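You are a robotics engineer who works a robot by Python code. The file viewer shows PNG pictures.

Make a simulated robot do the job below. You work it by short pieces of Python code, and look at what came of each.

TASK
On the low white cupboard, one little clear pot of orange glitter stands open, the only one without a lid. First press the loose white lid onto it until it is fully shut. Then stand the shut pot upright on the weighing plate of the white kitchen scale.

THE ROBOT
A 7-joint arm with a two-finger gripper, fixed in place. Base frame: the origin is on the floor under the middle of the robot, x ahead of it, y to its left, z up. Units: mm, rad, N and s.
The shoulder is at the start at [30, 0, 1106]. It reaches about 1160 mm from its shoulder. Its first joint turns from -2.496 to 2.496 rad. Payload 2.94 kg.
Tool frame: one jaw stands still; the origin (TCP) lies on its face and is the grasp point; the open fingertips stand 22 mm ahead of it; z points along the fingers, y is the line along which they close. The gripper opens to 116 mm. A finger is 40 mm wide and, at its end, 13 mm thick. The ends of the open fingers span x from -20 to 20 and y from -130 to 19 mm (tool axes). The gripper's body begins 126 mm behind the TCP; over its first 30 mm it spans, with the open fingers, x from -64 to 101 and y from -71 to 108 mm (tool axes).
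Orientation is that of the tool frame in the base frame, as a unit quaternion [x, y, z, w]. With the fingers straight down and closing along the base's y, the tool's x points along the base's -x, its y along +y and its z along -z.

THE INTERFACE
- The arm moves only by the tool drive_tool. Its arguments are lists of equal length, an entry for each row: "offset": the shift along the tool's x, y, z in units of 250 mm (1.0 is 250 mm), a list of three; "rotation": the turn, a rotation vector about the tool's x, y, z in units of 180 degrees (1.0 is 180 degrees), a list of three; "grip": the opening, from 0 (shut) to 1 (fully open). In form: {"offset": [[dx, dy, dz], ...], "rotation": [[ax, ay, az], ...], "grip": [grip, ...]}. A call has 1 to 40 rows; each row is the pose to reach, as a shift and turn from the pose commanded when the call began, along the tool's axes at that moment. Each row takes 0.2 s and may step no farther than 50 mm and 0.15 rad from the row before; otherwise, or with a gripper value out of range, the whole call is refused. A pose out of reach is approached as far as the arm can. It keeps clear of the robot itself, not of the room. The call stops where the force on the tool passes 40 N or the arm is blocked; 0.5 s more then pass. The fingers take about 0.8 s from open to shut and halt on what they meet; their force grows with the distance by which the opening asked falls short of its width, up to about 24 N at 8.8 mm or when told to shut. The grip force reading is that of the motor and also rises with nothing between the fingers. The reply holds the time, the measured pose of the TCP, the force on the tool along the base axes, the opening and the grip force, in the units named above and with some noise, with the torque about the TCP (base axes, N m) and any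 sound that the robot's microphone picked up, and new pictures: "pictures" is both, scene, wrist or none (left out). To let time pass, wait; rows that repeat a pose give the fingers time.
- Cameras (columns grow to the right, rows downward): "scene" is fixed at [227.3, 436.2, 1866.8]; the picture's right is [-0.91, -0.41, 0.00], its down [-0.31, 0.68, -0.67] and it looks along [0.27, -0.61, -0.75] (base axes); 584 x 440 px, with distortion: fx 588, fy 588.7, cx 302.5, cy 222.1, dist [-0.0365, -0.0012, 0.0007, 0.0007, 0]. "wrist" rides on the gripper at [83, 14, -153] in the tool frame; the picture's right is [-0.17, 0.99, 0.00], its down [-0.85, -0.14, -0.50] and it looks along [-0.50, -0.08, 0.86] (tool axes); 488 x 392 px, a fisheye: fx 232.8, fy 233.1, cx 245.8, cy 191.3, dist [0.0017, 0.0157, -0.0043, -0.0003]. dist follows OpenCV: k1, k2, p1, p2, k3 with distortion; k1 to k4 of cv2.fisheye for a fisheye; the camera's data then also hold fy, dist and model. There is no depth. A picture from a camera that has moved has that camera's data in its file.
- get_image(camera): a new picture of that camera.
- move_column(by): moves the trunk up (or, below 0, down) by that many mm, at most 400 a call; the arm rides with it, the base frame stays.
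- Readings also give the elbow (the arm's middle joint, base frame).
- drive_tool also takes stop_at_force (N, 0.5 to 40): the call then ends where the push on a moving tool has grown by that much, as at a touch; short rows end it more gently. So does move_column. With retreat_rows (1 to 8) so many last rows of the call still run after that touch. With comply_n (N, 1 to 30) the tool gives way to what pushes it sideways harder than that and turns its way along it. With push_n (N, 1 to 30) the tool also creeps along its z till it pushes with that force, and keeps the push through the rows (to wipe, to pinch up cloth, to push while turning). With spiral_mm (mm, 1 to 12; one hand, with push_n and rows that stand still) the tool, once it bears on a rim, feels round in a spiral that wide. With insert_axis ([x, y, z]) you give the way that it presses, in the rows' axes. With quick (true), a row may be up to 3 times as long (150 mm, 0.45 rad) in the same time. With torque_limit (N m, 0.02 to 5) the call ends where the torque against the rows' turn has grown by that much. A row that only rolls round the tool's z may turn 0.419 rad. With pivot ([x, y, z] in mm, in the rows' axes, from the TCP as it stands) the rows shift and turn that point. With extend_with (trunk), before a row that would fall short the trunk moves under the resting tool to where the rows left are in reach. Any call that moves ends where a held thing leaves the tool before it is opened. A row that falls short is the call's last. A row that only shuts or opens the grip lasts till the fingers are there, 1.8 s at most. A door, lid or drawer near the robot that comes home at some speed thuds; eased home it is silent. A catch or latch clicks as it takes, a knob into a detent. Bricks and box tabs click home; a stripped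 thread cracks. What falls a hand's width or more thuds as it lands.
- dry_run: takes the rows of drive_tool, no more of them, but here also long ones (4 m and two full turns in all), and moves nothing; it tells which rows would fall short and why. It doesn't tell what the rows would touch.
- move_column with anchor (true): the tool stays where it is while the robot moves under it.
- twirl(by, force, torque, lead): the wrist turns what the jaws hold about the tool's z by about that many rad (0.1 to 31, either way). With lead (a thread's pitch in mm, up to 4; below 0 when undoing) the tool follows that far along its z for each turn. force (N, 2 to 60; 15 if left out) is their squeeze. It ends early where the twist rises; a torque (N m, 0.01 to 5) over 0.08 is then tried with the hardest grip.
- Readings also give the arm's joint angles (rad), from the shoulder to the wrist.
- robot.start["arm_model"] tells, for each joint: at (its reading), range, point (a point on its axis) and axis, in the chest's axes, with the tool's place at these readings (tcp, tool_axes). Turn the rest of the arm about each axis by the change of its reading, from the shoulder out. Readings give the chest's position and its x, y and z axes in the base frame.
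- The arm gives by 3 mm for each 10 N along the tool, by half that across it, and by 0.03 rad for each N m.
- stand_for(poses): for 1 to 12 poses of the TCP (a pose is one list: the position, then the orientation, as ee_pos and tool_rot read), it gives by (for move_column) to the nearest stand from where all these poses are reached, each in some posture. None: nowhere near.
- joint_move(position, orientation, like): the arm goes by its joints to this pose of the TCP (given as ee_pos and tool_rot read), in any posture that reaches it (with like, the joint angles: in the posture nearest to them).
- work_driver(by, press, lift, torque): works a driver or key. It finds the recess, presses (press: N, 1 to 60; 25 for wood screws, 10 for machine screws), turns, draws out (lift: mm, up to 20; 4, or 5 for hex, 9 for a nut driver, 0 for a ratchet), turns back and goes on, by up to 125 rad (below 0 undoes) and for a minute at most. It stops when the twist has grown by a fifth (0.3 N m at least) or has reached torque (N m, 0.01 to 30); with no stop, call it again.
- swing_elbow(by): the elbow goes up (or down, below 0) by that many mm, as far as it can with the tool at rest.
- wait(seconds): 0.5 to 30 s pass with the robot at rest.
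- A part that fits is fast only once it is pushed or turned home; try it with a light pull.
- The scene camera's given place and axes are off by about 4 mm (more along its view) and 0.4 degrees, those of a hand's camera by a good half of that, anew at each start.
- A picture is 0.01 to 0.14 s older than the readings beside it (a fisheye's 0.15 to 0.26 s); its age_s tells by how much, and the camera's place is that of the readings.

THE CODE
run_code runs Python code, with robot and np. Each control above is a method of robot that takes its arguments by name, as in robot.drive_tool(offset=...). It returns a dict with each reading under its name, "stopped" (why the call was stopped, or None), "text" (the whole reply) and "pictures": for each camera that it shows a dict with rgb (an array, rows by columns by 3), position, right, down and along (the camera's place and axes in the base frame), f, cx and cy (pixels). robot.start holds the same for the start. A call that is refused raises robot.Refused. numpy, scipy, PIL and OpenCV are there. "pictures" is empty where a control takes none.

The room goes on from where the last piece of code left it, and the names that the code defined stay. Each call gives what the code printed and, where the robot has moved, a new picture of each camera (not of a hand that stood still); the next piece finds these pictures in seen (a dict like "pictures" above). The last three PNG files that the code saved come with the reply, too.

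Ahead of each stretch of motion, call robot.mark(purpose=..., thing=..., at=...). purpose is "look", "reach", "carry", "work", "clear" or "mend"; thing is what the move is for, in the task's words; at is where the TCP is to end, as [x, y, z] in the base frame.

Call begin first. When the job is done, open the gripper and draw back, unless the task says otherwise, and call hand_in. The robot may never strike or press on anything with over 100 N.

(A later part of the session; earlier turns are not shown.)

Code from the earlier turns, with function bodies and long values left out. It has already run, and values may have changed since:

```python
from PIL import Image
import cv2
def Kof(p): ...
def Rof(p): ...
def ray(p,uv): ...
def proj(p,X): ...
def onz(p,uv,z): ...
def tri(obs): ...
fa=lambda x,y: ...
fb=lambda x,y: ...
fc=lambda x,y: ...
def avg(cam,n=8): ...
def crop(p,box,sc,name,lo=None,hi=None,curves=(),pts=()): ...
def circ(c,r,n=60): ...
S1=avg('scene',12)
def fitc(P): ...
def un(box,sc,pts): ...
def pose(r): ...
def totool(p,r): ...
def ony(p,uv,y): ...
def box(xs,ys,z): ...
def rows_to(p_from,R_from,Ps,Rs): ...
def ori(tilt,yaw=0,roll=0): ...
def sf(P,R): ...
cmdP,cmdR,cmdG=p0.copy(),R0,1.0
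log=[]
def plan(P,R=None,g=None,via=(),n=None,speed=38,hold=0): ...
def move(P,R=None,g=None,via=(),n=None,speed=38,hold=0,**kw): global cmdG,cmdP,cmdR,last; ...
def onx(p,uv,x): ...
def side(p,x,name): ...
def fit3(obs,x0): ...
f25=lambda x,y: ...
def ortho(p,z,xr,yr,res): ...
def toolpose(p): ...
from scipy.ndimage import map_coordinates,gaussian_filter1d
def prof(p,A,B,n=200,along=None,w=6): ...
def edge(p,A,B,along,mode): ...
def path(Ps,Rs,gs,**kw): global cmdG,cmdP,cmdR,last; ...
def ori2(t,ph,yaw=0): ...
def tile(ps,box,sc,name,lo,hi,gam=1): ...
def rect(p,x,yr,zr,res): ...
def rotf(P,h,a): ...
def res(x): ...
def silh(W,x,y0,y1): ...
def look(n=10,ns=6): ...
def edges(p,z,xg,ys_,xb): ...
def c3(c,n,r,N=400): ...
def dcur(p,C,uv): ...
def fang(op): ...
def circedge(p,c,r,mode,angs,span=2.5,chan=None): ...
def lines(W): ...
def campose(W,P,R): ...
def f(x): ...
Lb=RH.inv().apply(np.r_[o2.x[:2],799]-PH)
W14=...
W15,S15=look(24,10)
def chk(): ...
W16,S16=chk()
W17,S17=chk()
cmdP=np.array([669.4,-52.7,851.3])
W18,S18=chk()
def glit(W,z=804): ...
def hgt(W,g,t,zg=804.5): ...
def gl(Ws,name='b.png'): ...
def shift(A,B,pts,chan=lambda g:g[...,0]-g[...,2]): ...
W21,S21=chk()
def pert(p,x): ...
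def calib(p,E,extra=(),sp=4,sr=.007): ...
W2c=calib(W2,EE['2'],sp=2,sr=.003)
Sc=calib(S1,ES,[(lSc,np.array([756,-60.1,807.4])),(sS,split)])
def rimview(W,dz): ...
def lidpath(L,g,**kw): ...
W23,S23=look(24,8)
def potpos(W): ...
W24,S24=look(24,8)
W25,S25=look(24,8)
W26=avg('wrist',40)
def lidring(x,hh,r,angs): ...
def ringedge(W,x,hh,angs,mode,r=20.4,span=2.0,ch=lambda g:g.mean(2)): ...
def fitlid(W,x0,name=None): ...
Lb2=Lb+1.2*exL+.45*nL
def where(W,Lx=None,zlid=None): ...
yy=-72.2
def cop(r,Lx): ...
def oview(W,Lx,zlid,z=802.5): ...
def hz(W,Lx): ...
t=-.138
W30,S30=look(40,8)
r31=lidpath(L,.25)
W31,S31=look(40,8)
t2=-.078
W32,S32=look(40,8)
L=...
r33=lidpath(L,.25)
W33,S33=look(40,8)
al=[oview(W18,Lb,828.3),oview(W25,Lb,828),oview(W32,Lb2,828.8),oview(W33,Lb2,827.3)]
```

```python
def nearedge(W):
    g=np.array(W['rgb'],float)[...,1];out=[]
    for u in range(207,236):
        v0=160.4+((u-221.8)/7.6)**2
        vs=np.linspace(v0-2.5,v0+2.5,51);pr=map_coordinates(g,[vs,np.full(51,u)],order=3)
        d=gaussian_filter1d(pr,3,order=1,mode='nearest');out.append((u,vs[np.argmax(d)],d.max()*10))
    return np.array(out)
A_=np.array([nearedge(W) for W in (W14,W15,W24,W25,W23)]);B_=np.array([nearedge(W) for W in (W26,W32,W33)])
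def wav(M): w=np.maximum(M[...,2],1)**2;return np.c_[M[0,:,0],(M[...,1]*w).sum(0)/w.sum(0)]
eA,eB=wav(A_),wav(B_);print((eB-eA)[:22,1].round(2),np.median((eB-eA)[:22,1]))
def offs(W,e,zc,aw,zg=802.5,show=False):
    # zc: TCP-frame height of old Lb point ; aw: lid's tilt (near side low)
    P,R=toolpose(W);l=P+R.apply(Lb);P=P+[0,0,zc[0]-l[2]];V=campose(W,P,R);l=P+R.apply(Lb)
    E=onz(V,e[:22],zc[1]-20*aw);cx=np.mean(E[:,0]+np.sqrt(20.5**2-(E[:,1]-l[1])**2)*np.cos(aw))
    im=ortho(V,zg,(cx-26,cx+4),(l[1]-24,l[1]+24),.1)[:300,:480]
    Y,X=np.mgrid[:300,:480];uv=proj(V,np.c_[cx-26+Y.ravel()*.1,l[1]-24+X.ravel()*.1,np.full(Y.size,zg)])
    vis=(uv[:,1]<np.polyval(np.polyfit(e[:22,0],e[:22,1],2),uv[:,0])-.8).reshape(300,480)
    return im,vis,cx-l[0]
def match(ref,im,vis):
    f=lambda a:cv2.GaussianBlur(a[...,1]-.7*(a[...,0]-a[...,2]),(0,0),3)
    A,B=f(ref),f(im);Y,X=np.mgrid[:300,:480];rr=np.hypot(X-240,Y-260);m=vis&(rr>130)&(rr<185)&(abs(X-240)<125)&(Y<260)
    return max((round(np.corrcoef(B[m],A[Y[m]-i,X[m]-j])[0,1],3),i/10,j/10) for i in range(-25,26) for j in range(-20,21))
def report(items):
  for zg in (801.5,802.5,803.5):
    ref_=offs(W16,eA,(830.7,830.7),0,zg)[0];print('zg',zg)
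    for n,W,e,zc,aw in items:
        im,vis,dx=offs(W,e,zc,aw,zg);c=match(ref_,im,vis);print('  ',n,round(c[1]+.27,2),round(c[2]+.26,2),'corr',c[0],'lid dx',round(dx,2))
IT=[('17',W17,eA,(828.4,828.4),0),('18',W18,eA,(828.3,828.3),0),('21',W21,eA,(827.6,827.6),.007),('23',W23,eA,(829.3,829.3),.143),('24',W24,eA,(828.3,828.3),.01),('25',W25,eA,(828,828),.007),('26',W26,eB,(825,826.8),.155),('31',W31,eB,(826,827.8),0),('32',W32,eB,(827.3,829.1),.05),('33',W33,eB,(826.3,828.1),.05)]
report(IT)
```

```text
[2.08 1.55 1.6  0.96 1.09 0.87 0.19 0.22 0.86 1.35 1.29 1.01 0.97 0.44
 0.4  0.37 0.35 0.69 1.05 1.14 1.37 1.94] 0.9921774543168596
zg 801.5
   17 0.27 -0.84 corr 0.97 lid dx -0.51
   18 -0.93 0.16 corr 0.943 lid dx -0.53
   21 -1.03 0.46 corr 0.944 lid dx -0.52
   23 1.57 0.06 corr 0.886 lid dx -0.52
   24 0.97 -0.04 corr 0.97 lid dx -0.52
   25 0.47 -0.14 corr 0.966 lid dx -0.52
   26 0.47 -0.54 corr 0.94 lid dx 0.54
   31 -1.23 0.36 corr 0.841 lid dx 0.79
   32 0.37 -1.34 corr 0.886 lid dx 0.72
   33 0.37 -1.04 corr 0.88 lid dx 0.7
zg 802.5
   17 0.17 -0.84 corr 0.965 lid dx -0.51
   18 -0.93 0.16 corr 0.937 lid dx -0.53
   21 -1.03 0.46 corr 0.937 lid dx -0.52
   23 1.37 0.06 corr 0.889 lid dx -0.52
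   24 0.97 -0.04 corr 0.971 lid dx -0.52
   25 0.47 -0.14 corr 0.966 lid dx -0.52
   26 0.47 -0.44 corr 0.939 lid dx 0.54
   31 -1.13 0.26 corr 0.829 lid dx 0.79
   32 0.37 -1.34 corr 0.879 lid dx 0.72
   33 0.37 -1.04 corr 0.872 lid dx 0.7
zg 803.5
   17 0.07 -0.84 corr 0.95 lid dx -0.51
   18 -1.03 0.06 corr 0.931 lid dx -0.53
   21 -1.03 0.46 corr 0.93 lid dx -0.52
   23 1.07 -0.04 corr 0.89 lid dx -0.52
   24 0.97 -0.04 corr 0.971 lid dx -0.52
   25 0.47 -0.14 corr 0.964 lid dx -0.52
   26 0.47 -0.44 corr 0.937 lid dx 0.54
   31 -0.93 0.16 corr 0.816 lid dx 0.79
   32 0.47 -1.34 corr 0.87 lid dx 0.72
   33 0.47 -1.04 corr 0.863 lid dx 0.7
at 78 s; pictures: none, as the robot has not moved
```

```python
t3=-.068;zz=826.8
L=[(689,yy,825.3,t2,.106),(688.8,yy,827.2,-.075,.105),(688.4,yy,828.1,-.07,.105),(688,yy,827.8,t3,.105),(688,yy,827.1,t3,.105),(688.3,yy,zz,t3,.105)]
xz,yz=688.3,yy
for dx,dy in ((1.4,-1.3),(1.4,2.0),(1.4,-2.0),(1.4,1.6),(1.0,0)):
    for k in range(2):
        xz+=dx/2;yz+=dy/2;L.append((xz,yz,zz,t3,.105))
L+=[L[-1]]*3
r34=lidpath(L,.25)
W34,S34=look(40,8)
print('now',where(W34,zlid=828.6),hz(W34,Lb2))
al=[oview(W18,Lb,828.3),oview(W25,Lb,828),oview(W33,Lb2,827.3),oview(W34,Lb2,828.6)]
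Image.fromarray(np.vstack([np.hstack(al[i:i+2]) for i in (0,2)])).save('a.png')
def rep1(n,W,e,zc,aw):
    ref_=offs(W16,eA,(830.7,830.7),0)[0];im,vis,dx=offs(W,e,zc,aw);c=match(ref_,im,vis);print('  ',n,round(c[1]+.27,2),round(c[2]+.26,2),'corr',c[0])
rep1('34',W34,eB,(827.1,828.9),.06)
```

```text
time: 81.4
ee_pos: [689.3, -54.1, 852.5]
tool_rot: [-0.002, 0.998, 0.055, -0.034]
wrist_force: [0.2, 0.7, 1.8]
mean force: [-0.33, 0.38, 1.75]
wrist_torque: [-0.05, 0.0, -0.01]
grip_width: 40.2
grasp_force: 23.2
joint angles: [0.148, 0.489, -0.012, 0.129, 0.108, 0.412, -0.169]
elbow: [515.7, -66.1, 1282.8]
joints allow a turn about the tool's z of: [3.316, -2.967]
trunk travel left (down, up): [-287.0, 203.0]
chest position: [2.4, -0.8, 1192.1]
chest axes: [[1.0, 0.0, -0.0024], [0.0, 1.0, 0.0003], [0.0024, -0.0003, 1.0]]
cam-derived TCP [690.05 -53.28 850.32] [0.1113, 0.0676, 0.0053]
now [ 20.2    0.28 828.6 ] (np.float64(827.0), np.float64(819.2))
   34 0.27 -1.74 corr 0.852
at 81 s; pictures: scene, wrist, a.png
```

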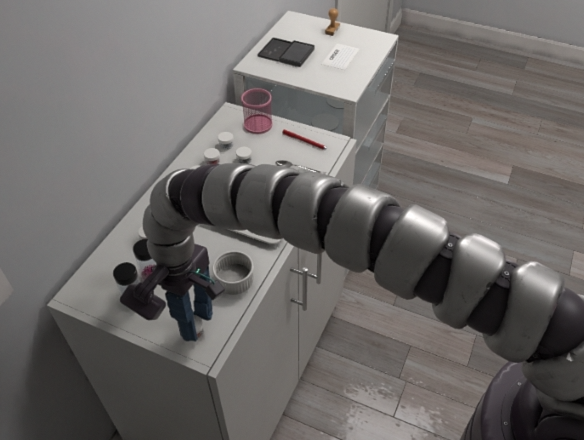

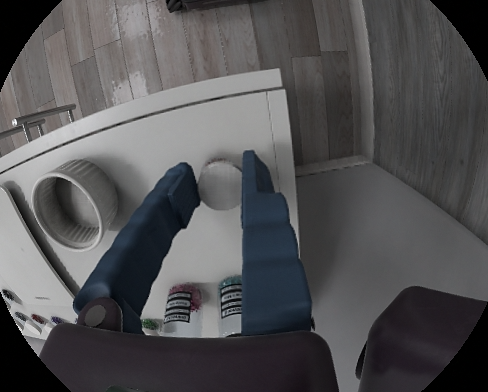

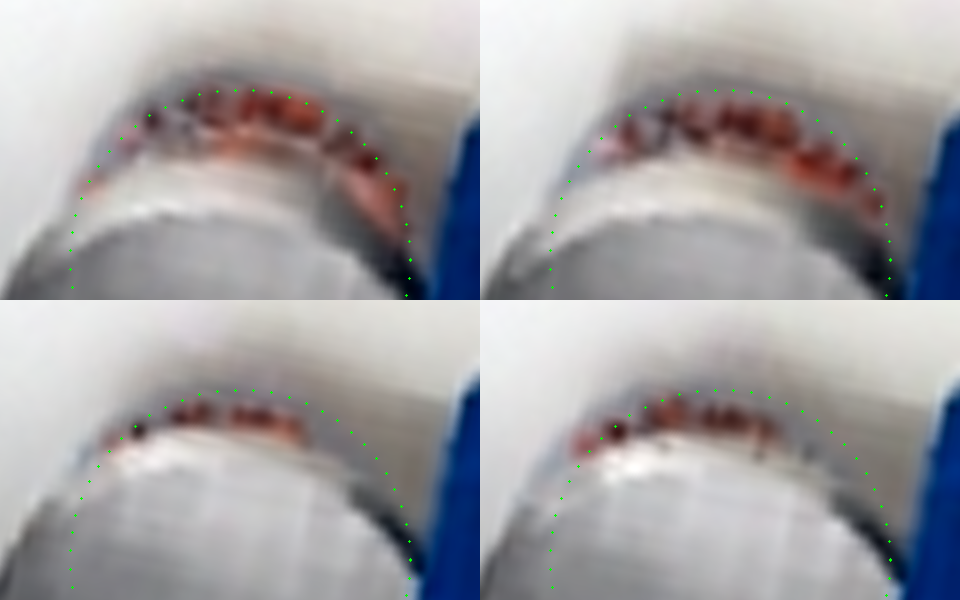

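```python
t4=.015;print(xz,yz)
L=[(xz,yz,827.8,-.064,.105),(xz-.4,yz-.2,829,-.05,.105),(xz-1.3,yz-.7,829.8,-.025,.105),(xz-2.2,yz-1.2,829.9,0,.105),(xz-2.7,yz-1.4,829.4,t4,.105),(xz-2.7,yz-1.4,828.4,t4,.105),(xz-2.3,yz-1.4,827.6,t4,.105)]
xz-=1.6;yz-=1.4
L+=[(xz,yz,827.4,t4,.105)]*4
r35=lidpath(L,.25)
W35,S35=look(30,8)
print('now',where(W35,zlid=829.2),hz(W35,Lb2))
rep1('35',W35,eB,(827.6,829.4),.145)
al=[oview(W18,Lb,828.3),oview(W25,Lb,828),oview(W26,Lb2,825.6),oview(W35,Lb2,828.1)]
Image.fromarray(np.vstack([np.hstack(al[i:i+2]) for i in (0,2)])).save('a.png')
```

```text
694.9000000000003 -71.90000000000002
time: 83.7
ee_pos: [686.6, -54.7, 851.6]
tool_rot: [0.0, 0.999, 0.054, 0.01]
wrist_force: [0.5, 0.5, 0.2]
mean force: [0.24, 0.16, 0.14]
wrist_torque: [-0.03, 0.02, 0.02]
grip_width: 40.2
grasp_force: 23.6
joint angles: [0.155, 0.452, -0.012, 0.199, 0.136, 0.328, -0.209]
elbow: [505.3, -66.6, 1303.5]
joints allow a turn about the tool's z of: [3.316, -2.967]
trunk travel left (down, up): [-287.0, 203.0]
chest position: [2.5, -0.8, 1192.0]
chest axes: [[1.0, 0.0, -0.0024], [0.0, 1.0, 0.0004], [0.0024, -0.0004, 1.0]]
cam-derived TCP [687.09 -53.66 850.25] [0.1085, -0.0188, 0.0027]
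now [ 18.53  -1.68 829.2 ] (np.float64(827.5), np.float64(819.3))
   35 1.97 -0.94 corr 0.868
at 84 s; pictures: scene, wrist, a.png
```

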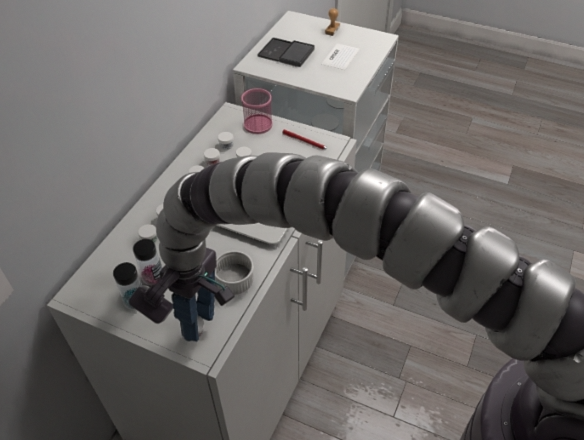

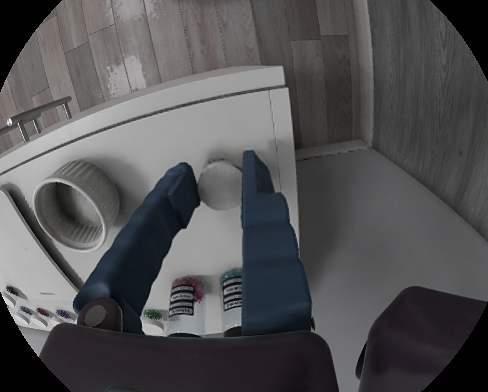

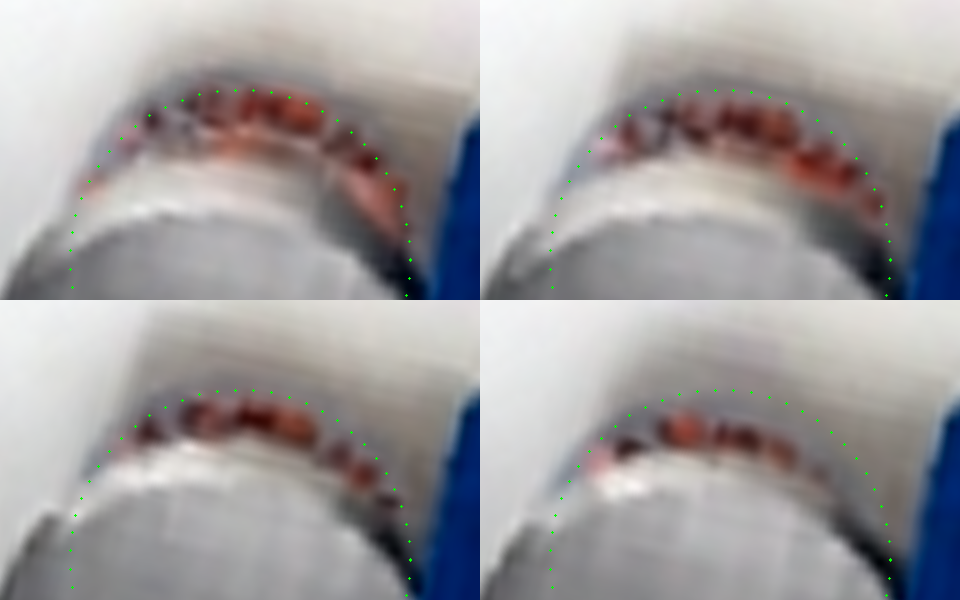

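```python
L=[]
for dx,dy in ((1.4,1.2),(1.5,-1.6),(1.5,1.5),(1.5,-1.2),(1.0,.3)):
    for k in range(2):
        xz+=dx/2;yz+=dy/2;L.append((xz,yz,827.5,t4,.105))
L+=[L[-1]]*3
r36=lidpath(L,.25)
W36,S36=look(30,8)
print('now',where(W36,zlid=829.2),hz(W36,Lb2))
rep1('36',W36,eB,(827.6,829.4),.145)
al=[oview(W18,Lb,828.3),oview(W25,Lb,828),oview(W26,Lb2,825.6),oview(W36,Lb2,828.1)]
Image.fromarray(np.vstack([np.hstack(al[i:i+2]) for i in (0,2)])).save('a.png')
```

```text
time: 86.4
ee_pos: [693.7, -55.3, 851.1]
tool_rot: [0.0, 0.999, 0.054, 0.01]
wrist_force: [-0.3, -0.4, 0.0]
mean force: [0.31, -0.04, -0.24]
wrist_torque: [-0.02, 0.01, 0.01]
grip_width: 40.2
grasp_force: 23.2
joint angles: [0.155, 0.459, -0.012, 0.185, 0.133, 0.339, -0.202]
elbow: [509.8, -65.4, 1299.5]
joints allow a turn about the tool's z of: [3.316, -2.967]
trunk travel left (down, up): [-287.0, 203.0]
chest position: [2.5, -0.8, 1192.0]
chest axes: [[1.0, 0.0, -0.0025], [0.0, 1.0, 0.0004], [0.0025, -0.0004, 1.0]]
cam-derived TCP [694.45 -53.74 849.58] [0.1061, -0.0192, 0.0027]
now [ 25.75  -1.65 829.2 ] (np.float64(826.9), np.float64(818.8))
   36 0.77 0.46 corr 0.846
at 86 s; pictures: scene, wrist, a.png
```

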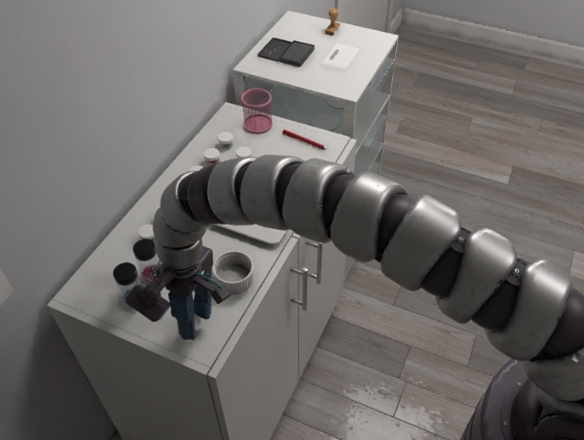

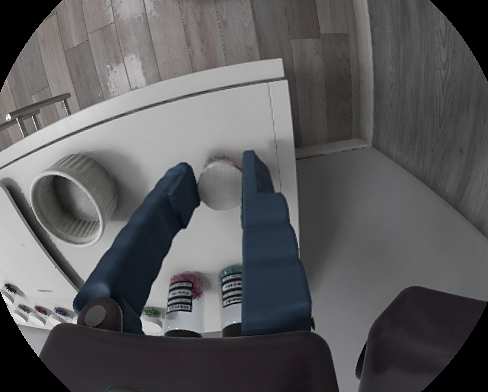

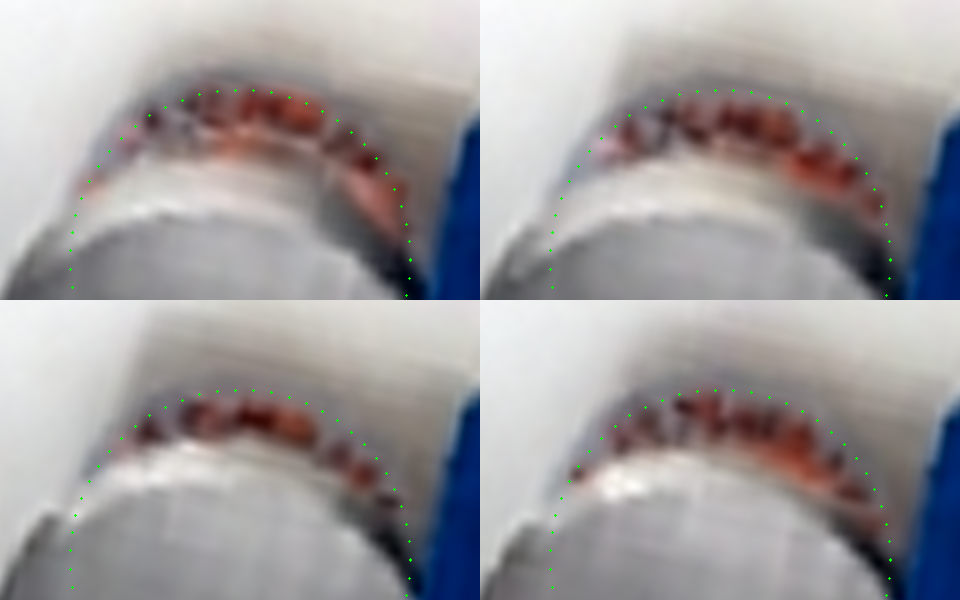

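```python
robot.mark(purpose='work',thing='white lid onto the orange glitter pot',at=[701,-55,845])
ts=np.r_[np.linspace(t4,-.1,14)[1:],-.108,-.114,-.118]
zs=np.interp(-ts,[-t4,.04,.085,.1,.108,.114,.118],[827.5,826.7,826.1,825.7,825.2,824.6,823.9])
L=[]
for t_,z_ in zip(ts,zs):
    xz+=.25;yz-=.03;L.append((xz,yz,z_,t_,.105))
L+=[L[-1]]*4
r37=lidpath(L,.25)
W37,S37=look(30,8)
print('now',where(W37,zlid=827),hz(W37,Lb2),cop(r37,Lb2))
al=[oview(W18,Lb,828.3),oview(W31,Lb2,826.5),oview(W36,Lb2,828.1),oview(W37,Lb2,826)]
Image.fromarray(np.vstack([np.hstack(al[i:i+2]) for i in (0,2)])).save('a.png')
```

```text
time: 90.5
ee_pos: [702.1, -55.6, 850.7]
tool_rot: [-0.003, 0.997, 0.052, -0.057]
wrist_force: [-0.7, 0.0, 6.8]
mean force: [0.1, 0.23, 6.68]
wrist_torque: [-0.13, -0.13, 0.0]
grip_width: 40.2
grasp_force: 23.5
joint angles: [0.145, 0.534, -0.01, 0.049, 0.091, 0.489, -0.145]
elbow: [526.0, -63.2, 1250.6]
joints allow a turn about the tool's z of: [3.142, -2.967]
trunk travel left (down, up): [-287.0, 203.0]
chest position: [2.1, -0.7, 1192.1]
chest axes: [[1.0, 0.0, -0.0021], [0.0, 1.0, 0.0003], [0.0021, -0.0003, 1.0]]
cam-derived TCP [700.3  -55.03 849.94] [0.1078, 0.1153, 0.0083]
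now [ 30.04  -2.07 827.  ] (np.float64(826.5), np.float64(818.2)) [15.33 -1.46]
at 91 s; pictures: scene, wrist, a.png
```

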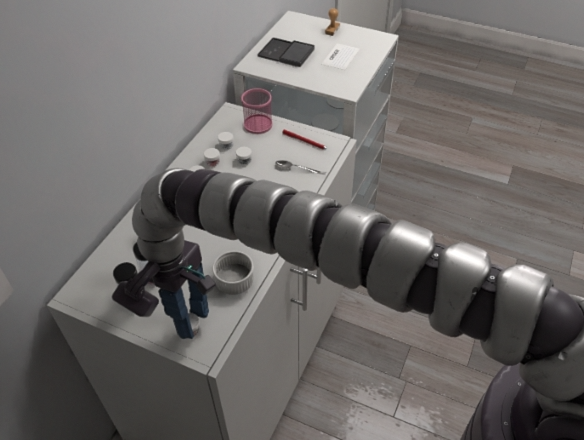

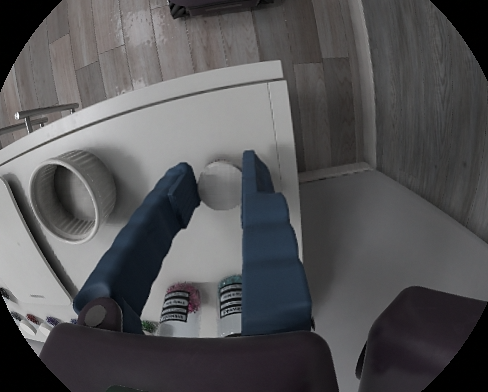

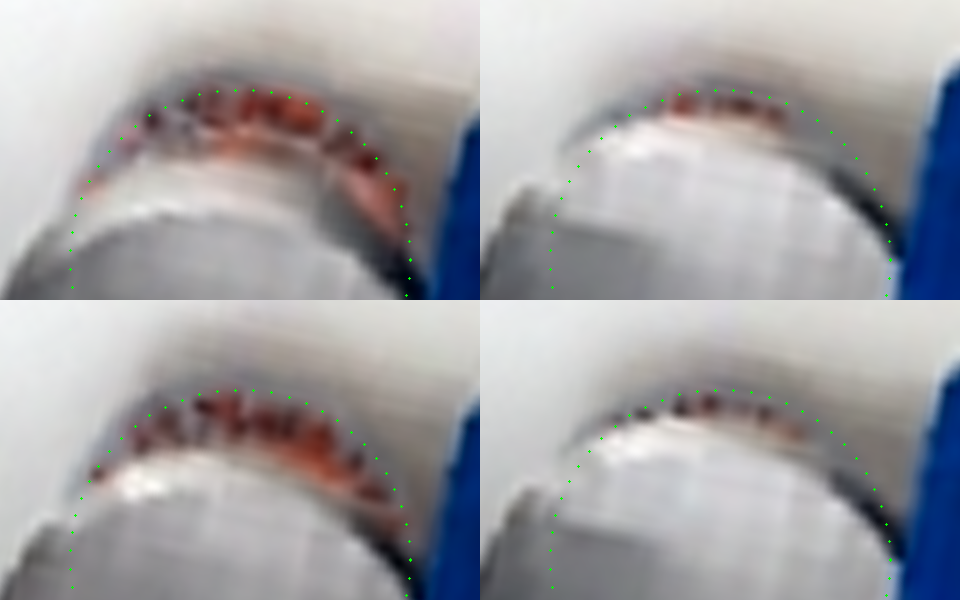

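```python
L=[(xz+.1,yz,823.2,-.122,.106),(xz+.2,yz,822.5,-.125,.107),(xz+.3,yz,821.8,-.128,.108)]+[(xz+.3,yz,821.3,-.13,.108)]*5
r38=lidpath(L,.2)
W38,S38=look(30,8)
print('now',where(W38,zlid=827),hz(W38,Lb2),cop(r38,Lb2))
tile([W37,W38],(188,148,254,218),9,'a.png',40,170)
```

```text
time: 92.2
ee_pos: [703.7, -56.3, 850.9]
tool_rot: [-0.002, 0.997, 0.051, -0.059]
wrist_force: [-1.8, 0.5, 11.1]
mean force: [-1.97, 0.45, 10.91]
wrist_torque: [-0.19, -0.12, -0.02]
grip_width: 40.2
grasp_force: 23.4
joint angles: [0.143, 0.545, -0.01, 0.033, 0.086, 0.503, -0.138]
elbow: [529.4, -62.9, 1244.8]
joints allow a turn about the tool's z of: [3.142, -2.967]
trunk travel left (down, up): [-287.0, 203.0]
chest position: [1.7, -0.7, 1192.1]
chest axes: [[1.0, 0.0, -0.0017], [0.0, 1.0, 0.0002], [0.0017, -0.0002, 1.0]]
cam-derived TCP [702.54 -55.57 848.73] [0.103, 0.1181, 0.0057]
now [ 31.61  -2.44 827.  ] (np.float64(825.4), np.float64(817.4)) [11.55  0.48]
at 92 s; pictures: scene, wrist, a.png
```

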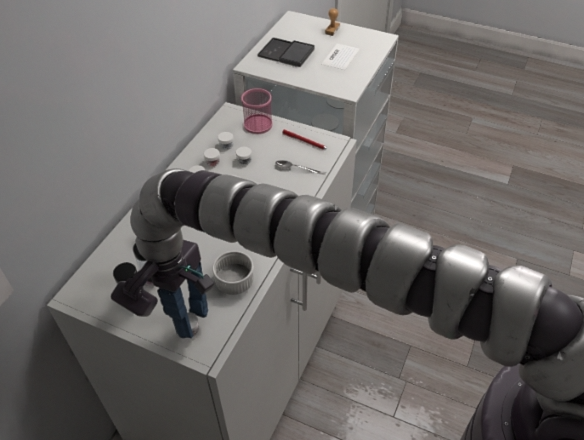

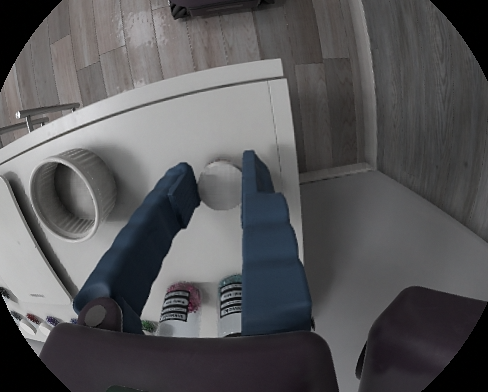

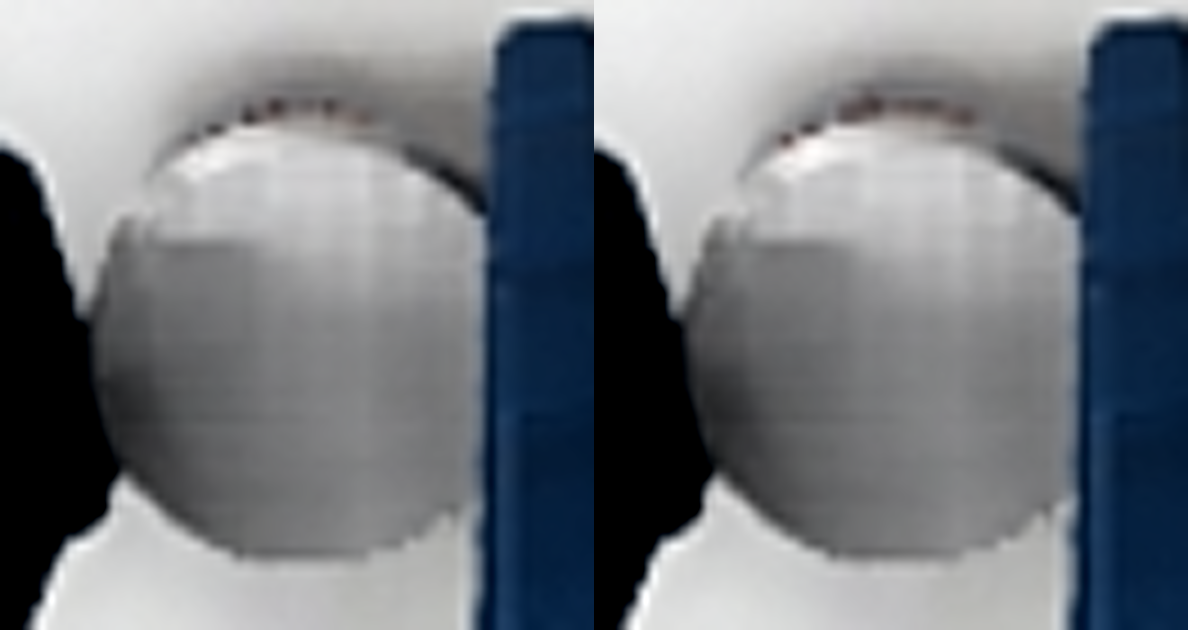

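```python
L=[(xz+.3-.8*f,yz,821.3-4.3*f,-.13-.003*f,.108+.005*f) for f in (.25,.5,.75,1,1,1,1,1)]
r39=lidpath(L,.2)
W39,S39=look(30,8)
print('now',where(W39,zlid=827),hz(W39,Lb2),cop(r39,Lb2))
tile([W38,W39],(188,148,254,218),9,'a.png',40,170)
```

```text
time: 93.9
ee_pos: [703.5, -56.1, 850.3]
tool_rot: [-0.003, 0.997, 0.046, -0.061]
wrist_force: [-0.1, -0.2, 18.0]
mean force: [0.24, -0.99, 17.6]
wrist_torque: [-0.63, -0.17, 0.0]
grip_width: 40.2
grasp_force: 23.3
joint angles: [0.14, 0.548, -0.01, 0.028, 0.077, 0.506, -0.133]
elbow: [527.2, -62.3, 1239.7]
joints allow a turn about the tool's z of: [3.142, -2.967]
trunk travel left (down, up): [-287.0, 203.0]
chest position: [0.4, -0.6, 1192.1]
chest axes: [[1.0, 0.0, -0.0014], [0.0, 1.0, 0.0003], [0.0014, -0.0003, 1.0]]
cam-derived TCP [702.   -57.39 848.35] [0.0949, 0.1208, 0.0051]
now [ 32.27  -3.28 827.  ] (np.float64(825.1), np.float64(817.8)) [  5.72 -15.41]
at 94 s; pictures: scene, wrist, a.png
```

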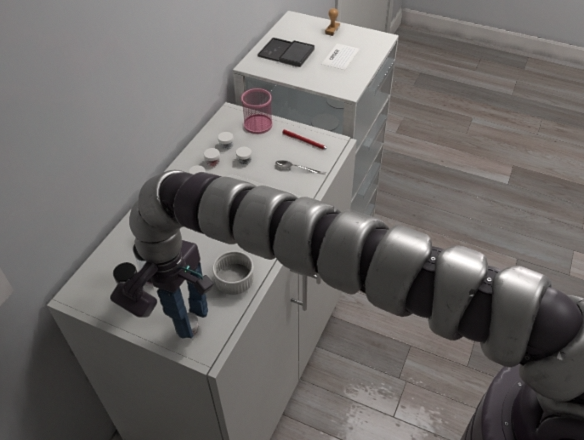

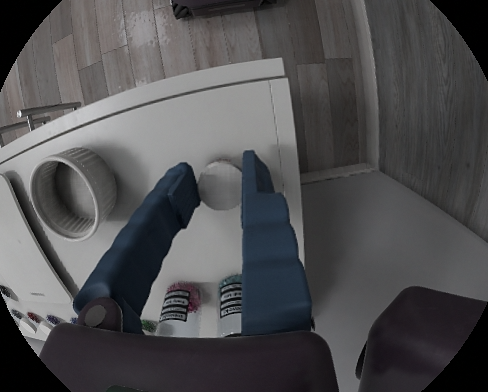

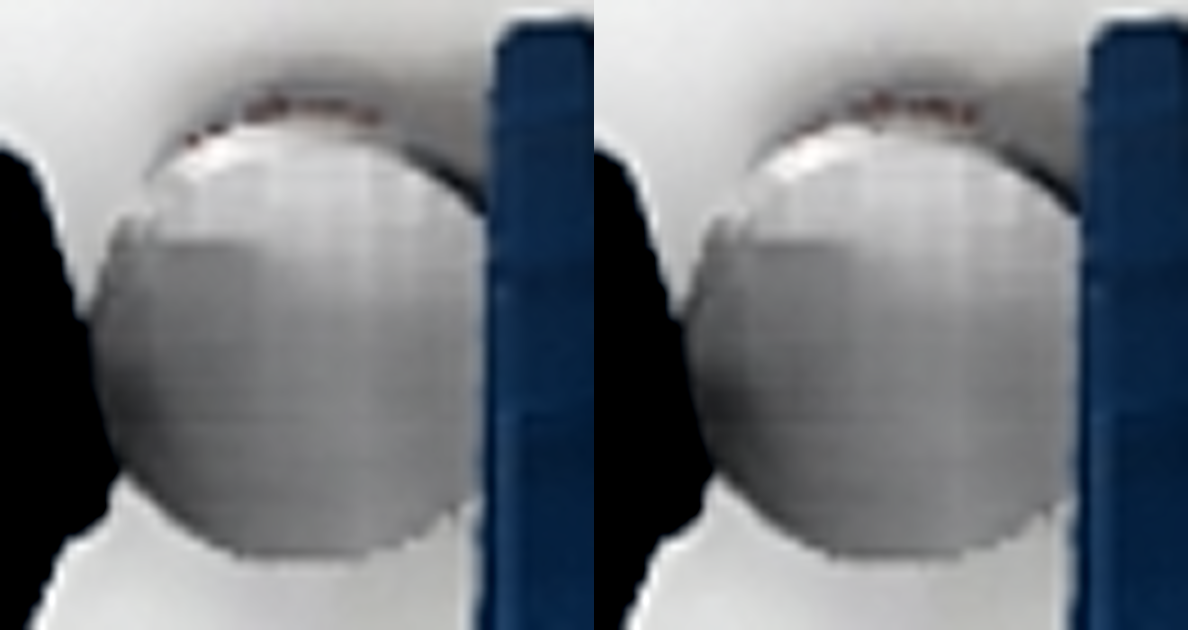

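```python
print(cmdP,cmdG,Lb,Lb2,xz,yz)
W,S=look(4,4)
print({k:v for k,v in W.items() if k!='rgb'})
from PIL import Image
Image.fromarray(np.clip(W['rgb'],0,255).astype(np.uint8)).resize((976,784),Image.LANCZOS).save('w.png')
Image.fromarray(np.clip(S['rgb'],0,255).astype(np.uint8)).resize((1168,880),Image.LANCZOS).save('s.png')
```

```text
[701.57 -54.97 840.84] 0.2 [ -4.97 -21.18  21.12] [ -6.18 -21.13  20.69] 704.2000000000004 -73.58000000000003
cam-derived TCP [702.   -57.39 848.35] [0.0949, 0.1208, 0.0051]
{'position': array([ 637.8,  -58.5, 1011.2]), 'right': array([0.17, 0.98, 0.07]), 'down': array([ 0.91, -0.18,  0.38]), 'along': array([ 0.39,  0.  , -0.92]), 'f': 232.8, 'cx': 245.8, 'cy': 191.3, 'fy': 233.1, 'dist': array([ 0.  ,  0.02, -0.  , -0.  ]), 'model': 'fisheye', 'age_s': 0.247}
at 94 s; pictures: w.png, s.png
```

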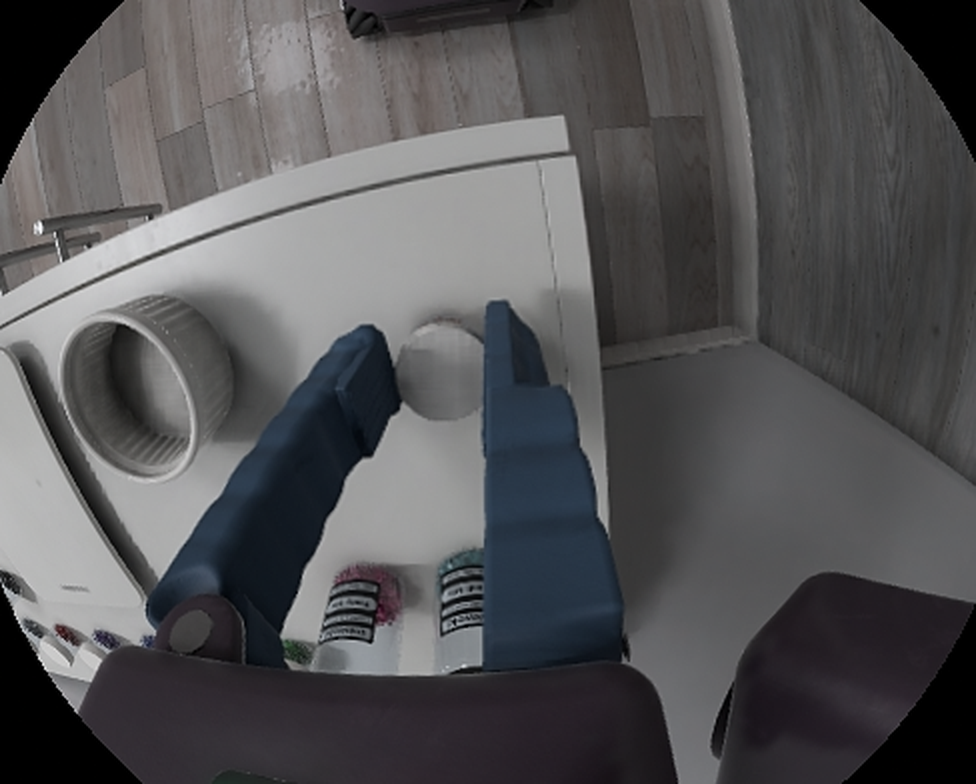

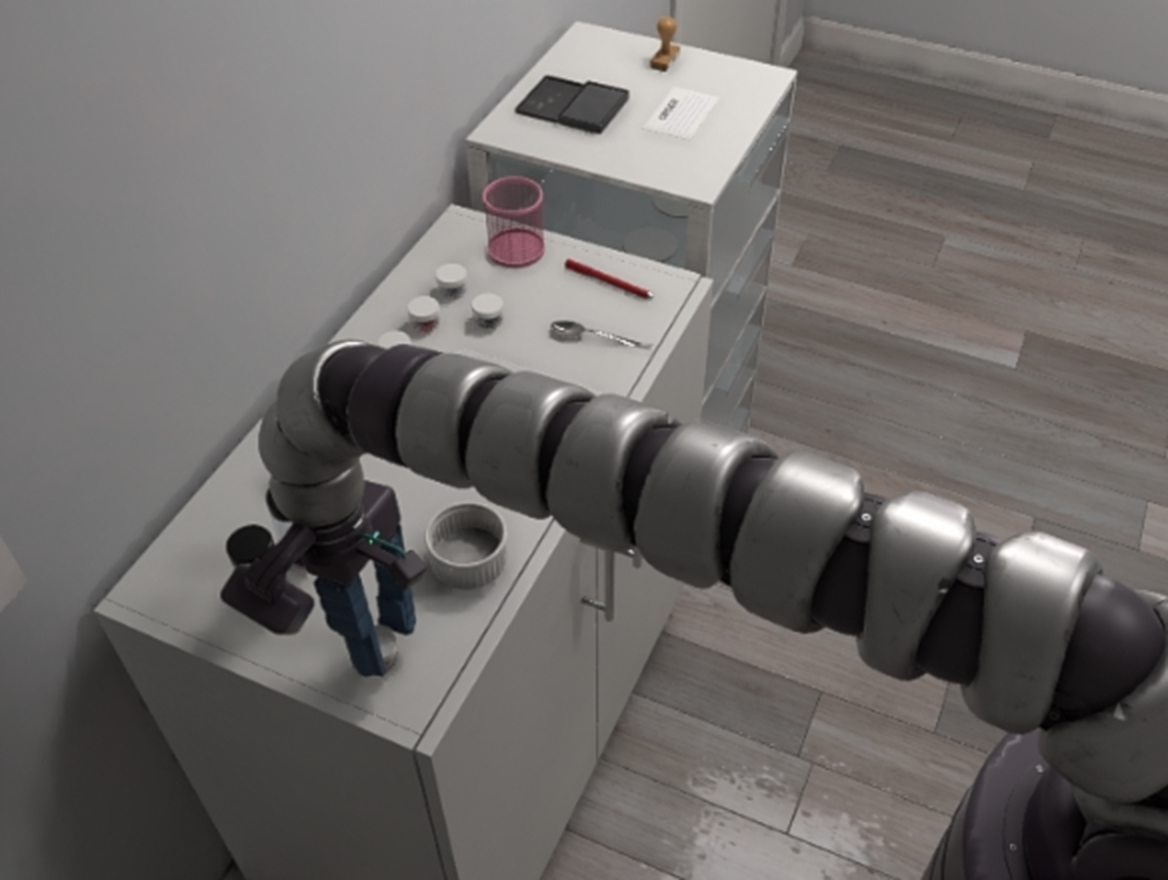

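```python
print(last['text'])
crop(W,(180,140,270,225),11,'w.png')
crop(S,(160,290,220,350),15,'s.png')
print(hz(W,Lb2),cop(last,Lb2))
for r in log[-6:]:
    print(r['time'] if 'time' in r else '', np.round(r['ee_pos'],1), r.get('mean force'), r['wrist_force'], r['wrist_torque'], r.get('sound'))
print(last.keys())
```

```text
time: 93.9
ee_pos: [703.5, -56.1, 850.3]
tool_rot: [-0.003, 0.997, 0.046, -0.061]
wrist_force: [-0.1, -0.2, 18.0]
mean force: [0.24, -0.99, 17.6]
wrist_torque: [-0.63, -0.17, 0.0]
grip_width: 40.2
grasp_force: 23.3
joint angles: [0.14, 0.548, -0.01, 0.028, 0.077, 0.506, -0.133]
elbow: [527.2, -62.3, 1239.7]
joints allow a turn about the tool's z of: [3.142, -2.967]
trunk travel left (down, up): [-287.0, 203.0]
chest position: [0.4, -0.6, 1192.1]
chest axes: [[1.0, 0.0, -0.0014], [0.0, 1.0, 0.0003], [0.0014, -0.0003, 1.0]]
(np.float64(825.1), np.float64(817.8)) [  5.72 -15.41]
81.4 [689.3 -54.1 852.5] [-0.33, 0.38, 1.75] [0.2, 0.7, 1.8] [-0.05, 0.0, -0.01] None
83.7 [686.6 -54.7 851.6] [0.24, 0.16, 0.14] [0.5, 0.5, 0.2] [-0.03, 0.02, 0.02] None
86.4 [693.7 -55.3 851.1] [0.31, -0.04, -0.24] [-0.3, -0.4, 0.0] [-0.02, 0.01, 0.01] None
90.5 [702.1 -55.6 850.7] [0.1, 0.23, 6.68] [-0.7, 0.0, 6.8] [-0.13, -0.13, 0.0] None
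92.2 [703.7 -56.3 850.9] [-1.97, 0.45, 10.91] [-1.8, 0.5, 11.1] [-0.19, -0.12, -0.02] None
93.9 [703.5 -56.1 850.3] [0.24, -0.99, 17.6] [-0.1, -0.2, 18.0] [-0.63, -0.17, 0.0] None
dict_keys(['stopped', 'text', 'time', 'ee_pos', 'tool_rot', 'wrist_force', 'mean force', 'wrist_torque', 'grip_width', 'grasp_force', 'joint angles', 'elbow', "joints allow a turn about the tool's z of", 'trunk travel left (down, up)', 'chest position', 'chest axes', 'pictures'])
at 94 s; pictures: w.png, s.png
```

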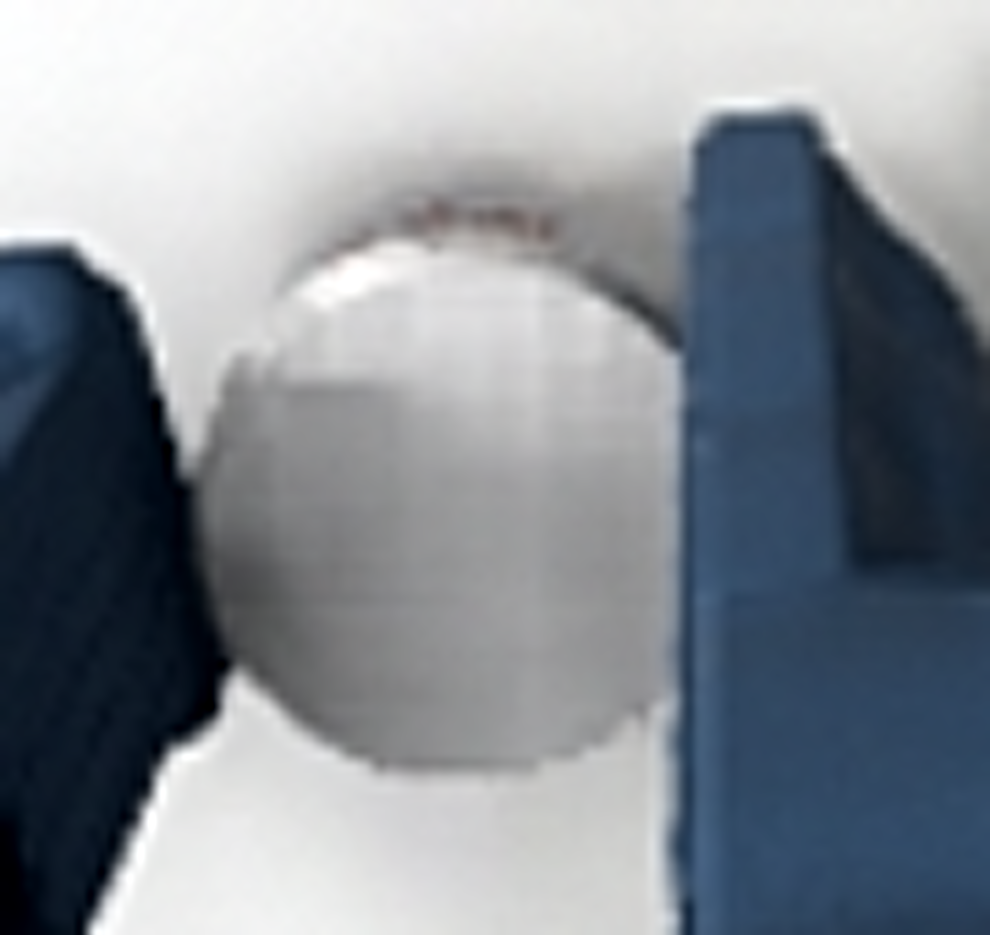

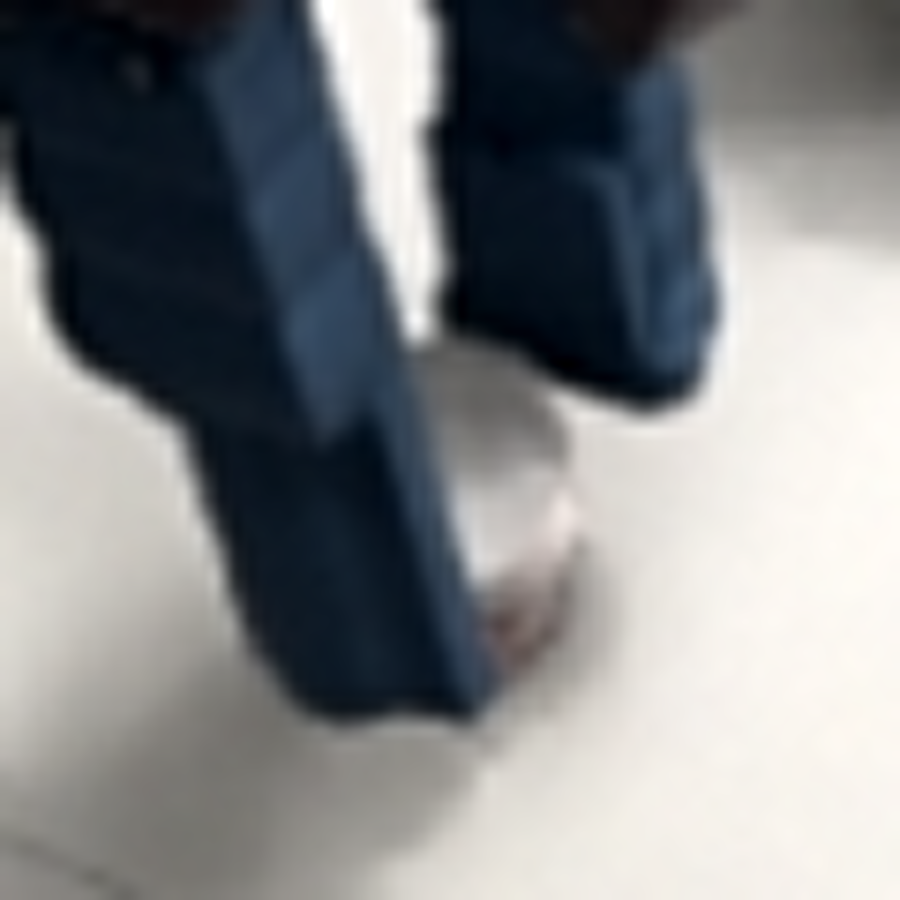

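```python
robot.mark(purpose='work',thing='white lid',at=[703,-57,843])
L=[]
n=8
for i in range(1,n+1):
    u=i/n
    L.append((xz-0.5-0.8*u,yz-1.0*u,817.0-6.5*u,-0.133,0.113+0.014*u))
L+= [L[-1]]*3
r=lidpath(L,0.2)
Wp=W
W,S=look(6,4)
print(hz(W,Lb2),cop(last,Lb2))
tile([Wp,W],(180,140,270,225),7,'w.png',20,190)
crop(S,(160,290,220,350),15,'s.png')
```

```text
time: 96.2
ee_pos: [701.9, -55.4, 844.7]
tool_rot: [-0.004, 0.996, 0.059, -0.064]
wrist_force: [-2.9, 2.6, 23.6]
mean force: [-2.91, 2.01, 23.15]
wrist_torque: [-0.25, 0.08, -0.07]
grip_width: 40.2
grasp_force: 23.7
joint angles: [0.148, 0.56, -0.009, 0.012, 0.098, 0.52, -0.147]
elbow: [529.1, -68.5, 1229.2]
joints allow a turn about the tool's z of: [3.142, -2.967]
trunk travel left (down, up): [-287.0, 203.0]
chest position: [0.2, -0.7, 1192.2]
chest axes: [[1.0, 0.0, -0.0008], [0.0, 1.0, 0.0], [0.0008, 0.0, 1.0]]
heard: snap
cam-derived TCP [701.24 -55.68 843.15] [0.1177, 0.1298, 0.0087]
(np.float64(819.5), np.float64(811.7)) [-3.97  5.61]
at 96 s; pictures: scene, wrist, w.png, s.png
```

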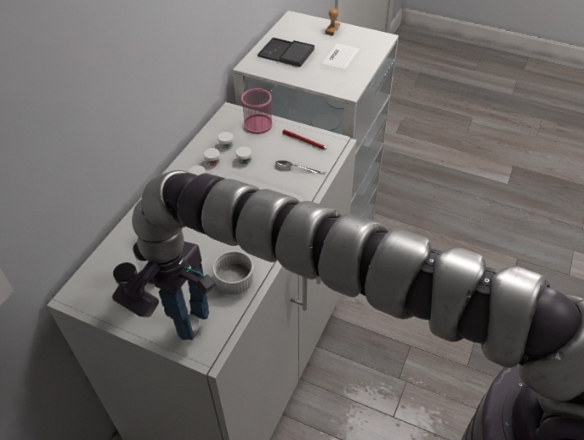

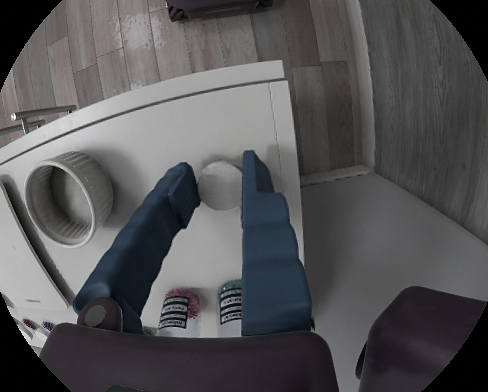

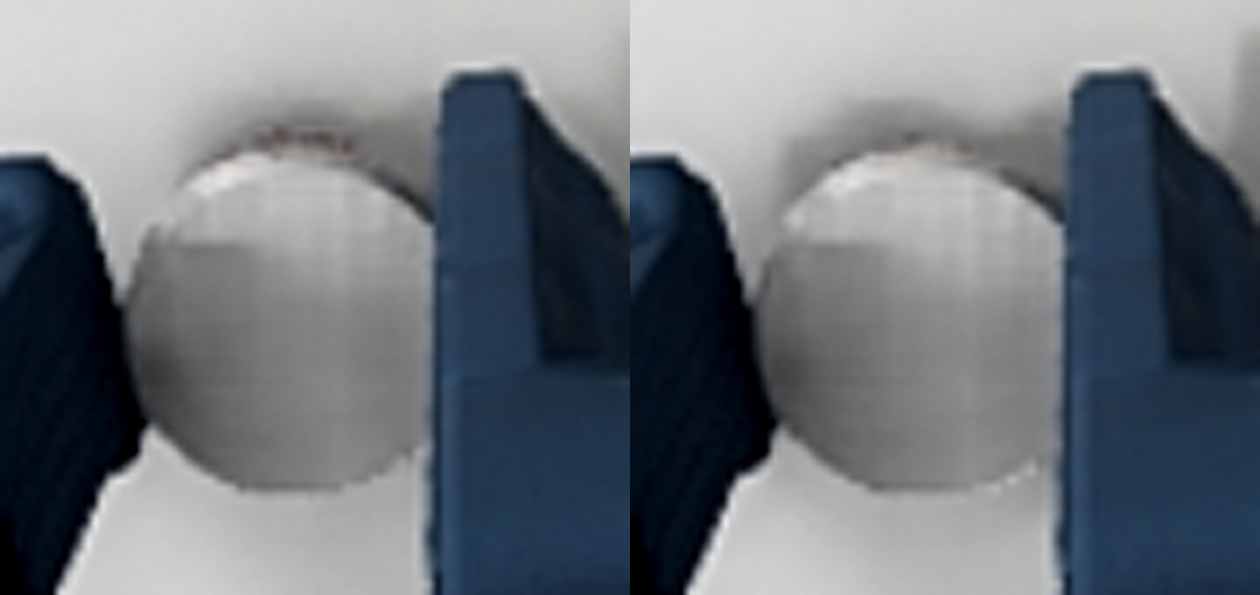

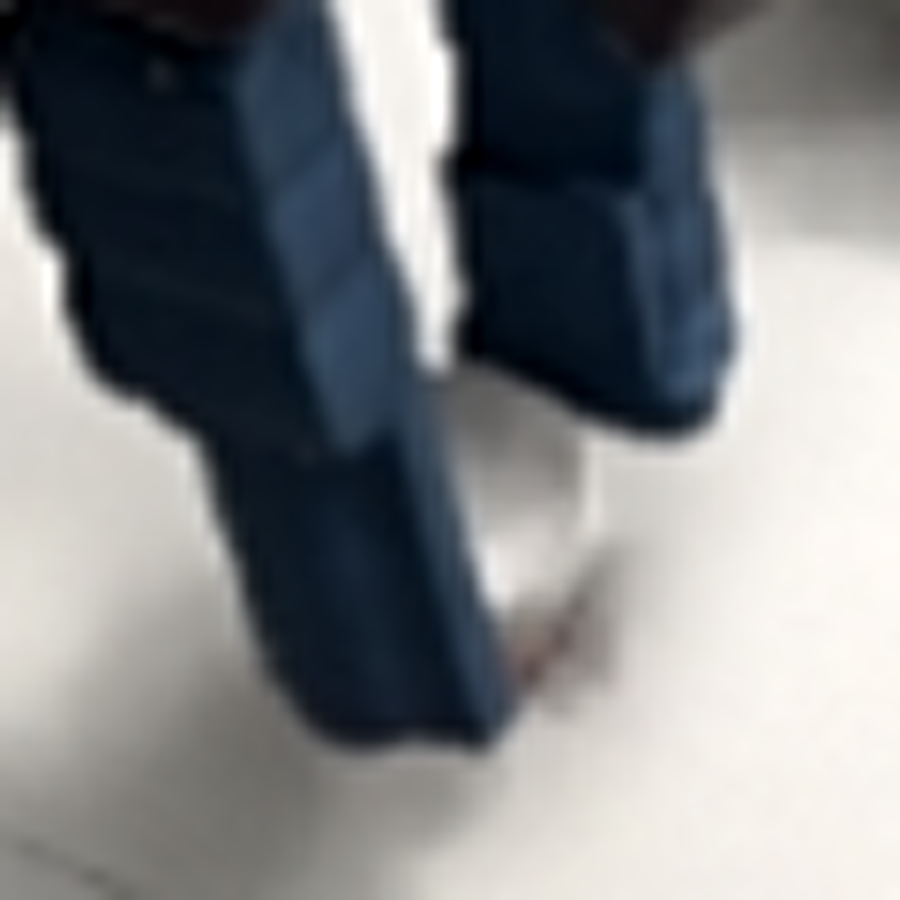

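```python
print({k:v for k,v in Sc.items() if k!='rgb'})
print({k:v for k,v in S1.items() if k!='rgb'})
print({k:v for k,v in W2c.items() if k!='rgb'})
cs=np.array([fb(335,680),fb(500,462),fb(880,585),fb(738,828)])
print(cs)
for z in (810,815,820,825): print(z,onz(Sc,cs,z).round(1).tolist())
Wsnap,Ssnap=W,S
crop(Sc,(165,165,305,275),8,'s.png')
Image.fromarray(np.clip(W2c['rgb'],0,255).astype(np.uint8)).resize((976,784),Image.LANCZOS).save('w.png')
```

```text
{'position': array([ 241.4 ,  424.34, 1847.14]), 'right': array([-0.91, -0.41,  0.01]), 'down': array([-0.31,  0.68, -0.67]), 'along': array([ 0.27, -0.62, -0.74]), 'f': 588.0, 'cx': 302.5, 'cy': 222.1, 'fy': 588.7, 'dist': array([-0.04, -0.  ,  0.  ,  0.  ,  0.  ]), 'model': 'radial', 'age_s': 0.084}
{'position': array([ 227.3,  436.2, 1866.8]), 'right': array([-0.91, -0.41,  0.  ]), 'down': array([-0.31,  0.68, -0.67]), 'along': array([ 0.27, -0.61, -0.75]), 'f': 588.0, 'cx': 302.5, 'cy': 222.1, 'fy': 588.7, 'dist': array([-0.04, -0.  ,  0.  ,  0.  ,  0.  ]), 'model': 'radial', 'age_s': 0.084}
{'position': array([ 566.64, -109.1 , 1050.4 ]), 'right': array([0.17, 0.99, 0.01]), 'down': array([ 0.81, -0.14,  0.57]), 'along': array([ 0.57, -0.09, -0.82]), 'f': 232.8, 'cx': 245.8, 'cy': 191.3, 'fy': 233.1, 'dist': array([ 0.  ,  0.02, -0.  , -0.  ]), 'model': 'fisheye', 'age_s': 0.229}
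[[196.5 215.5]
 [229.5 171.9]
 [305.5 196.5]
 [277.1 245.1]]
810 [[854.1, -349.7, 810.0], [855.6, -516.6, 810.0], [641.6, -516.3, 810.0], [638.0, -346.3, 810.0]]
815 [[851.1, -345.9, 815.0], [852.6, -512.0, 815.0], [639.7, -511.8, 815.0], [636.1, -342.6, 815.0]]
820 [[848.2, -342.2, 820.0], [849.6, -507.5, 820.0], [637.8, -507.2, 820.0], [634.1, -338.9, 820.0]]
825 [[845.2, -338.5, 825.0], [846.7, -503.0, 825.0], [635.8, -502.7, 825.0], [632.2, -335.2, 825.0]]
at 96 s; pictures: s.png, w.png
```

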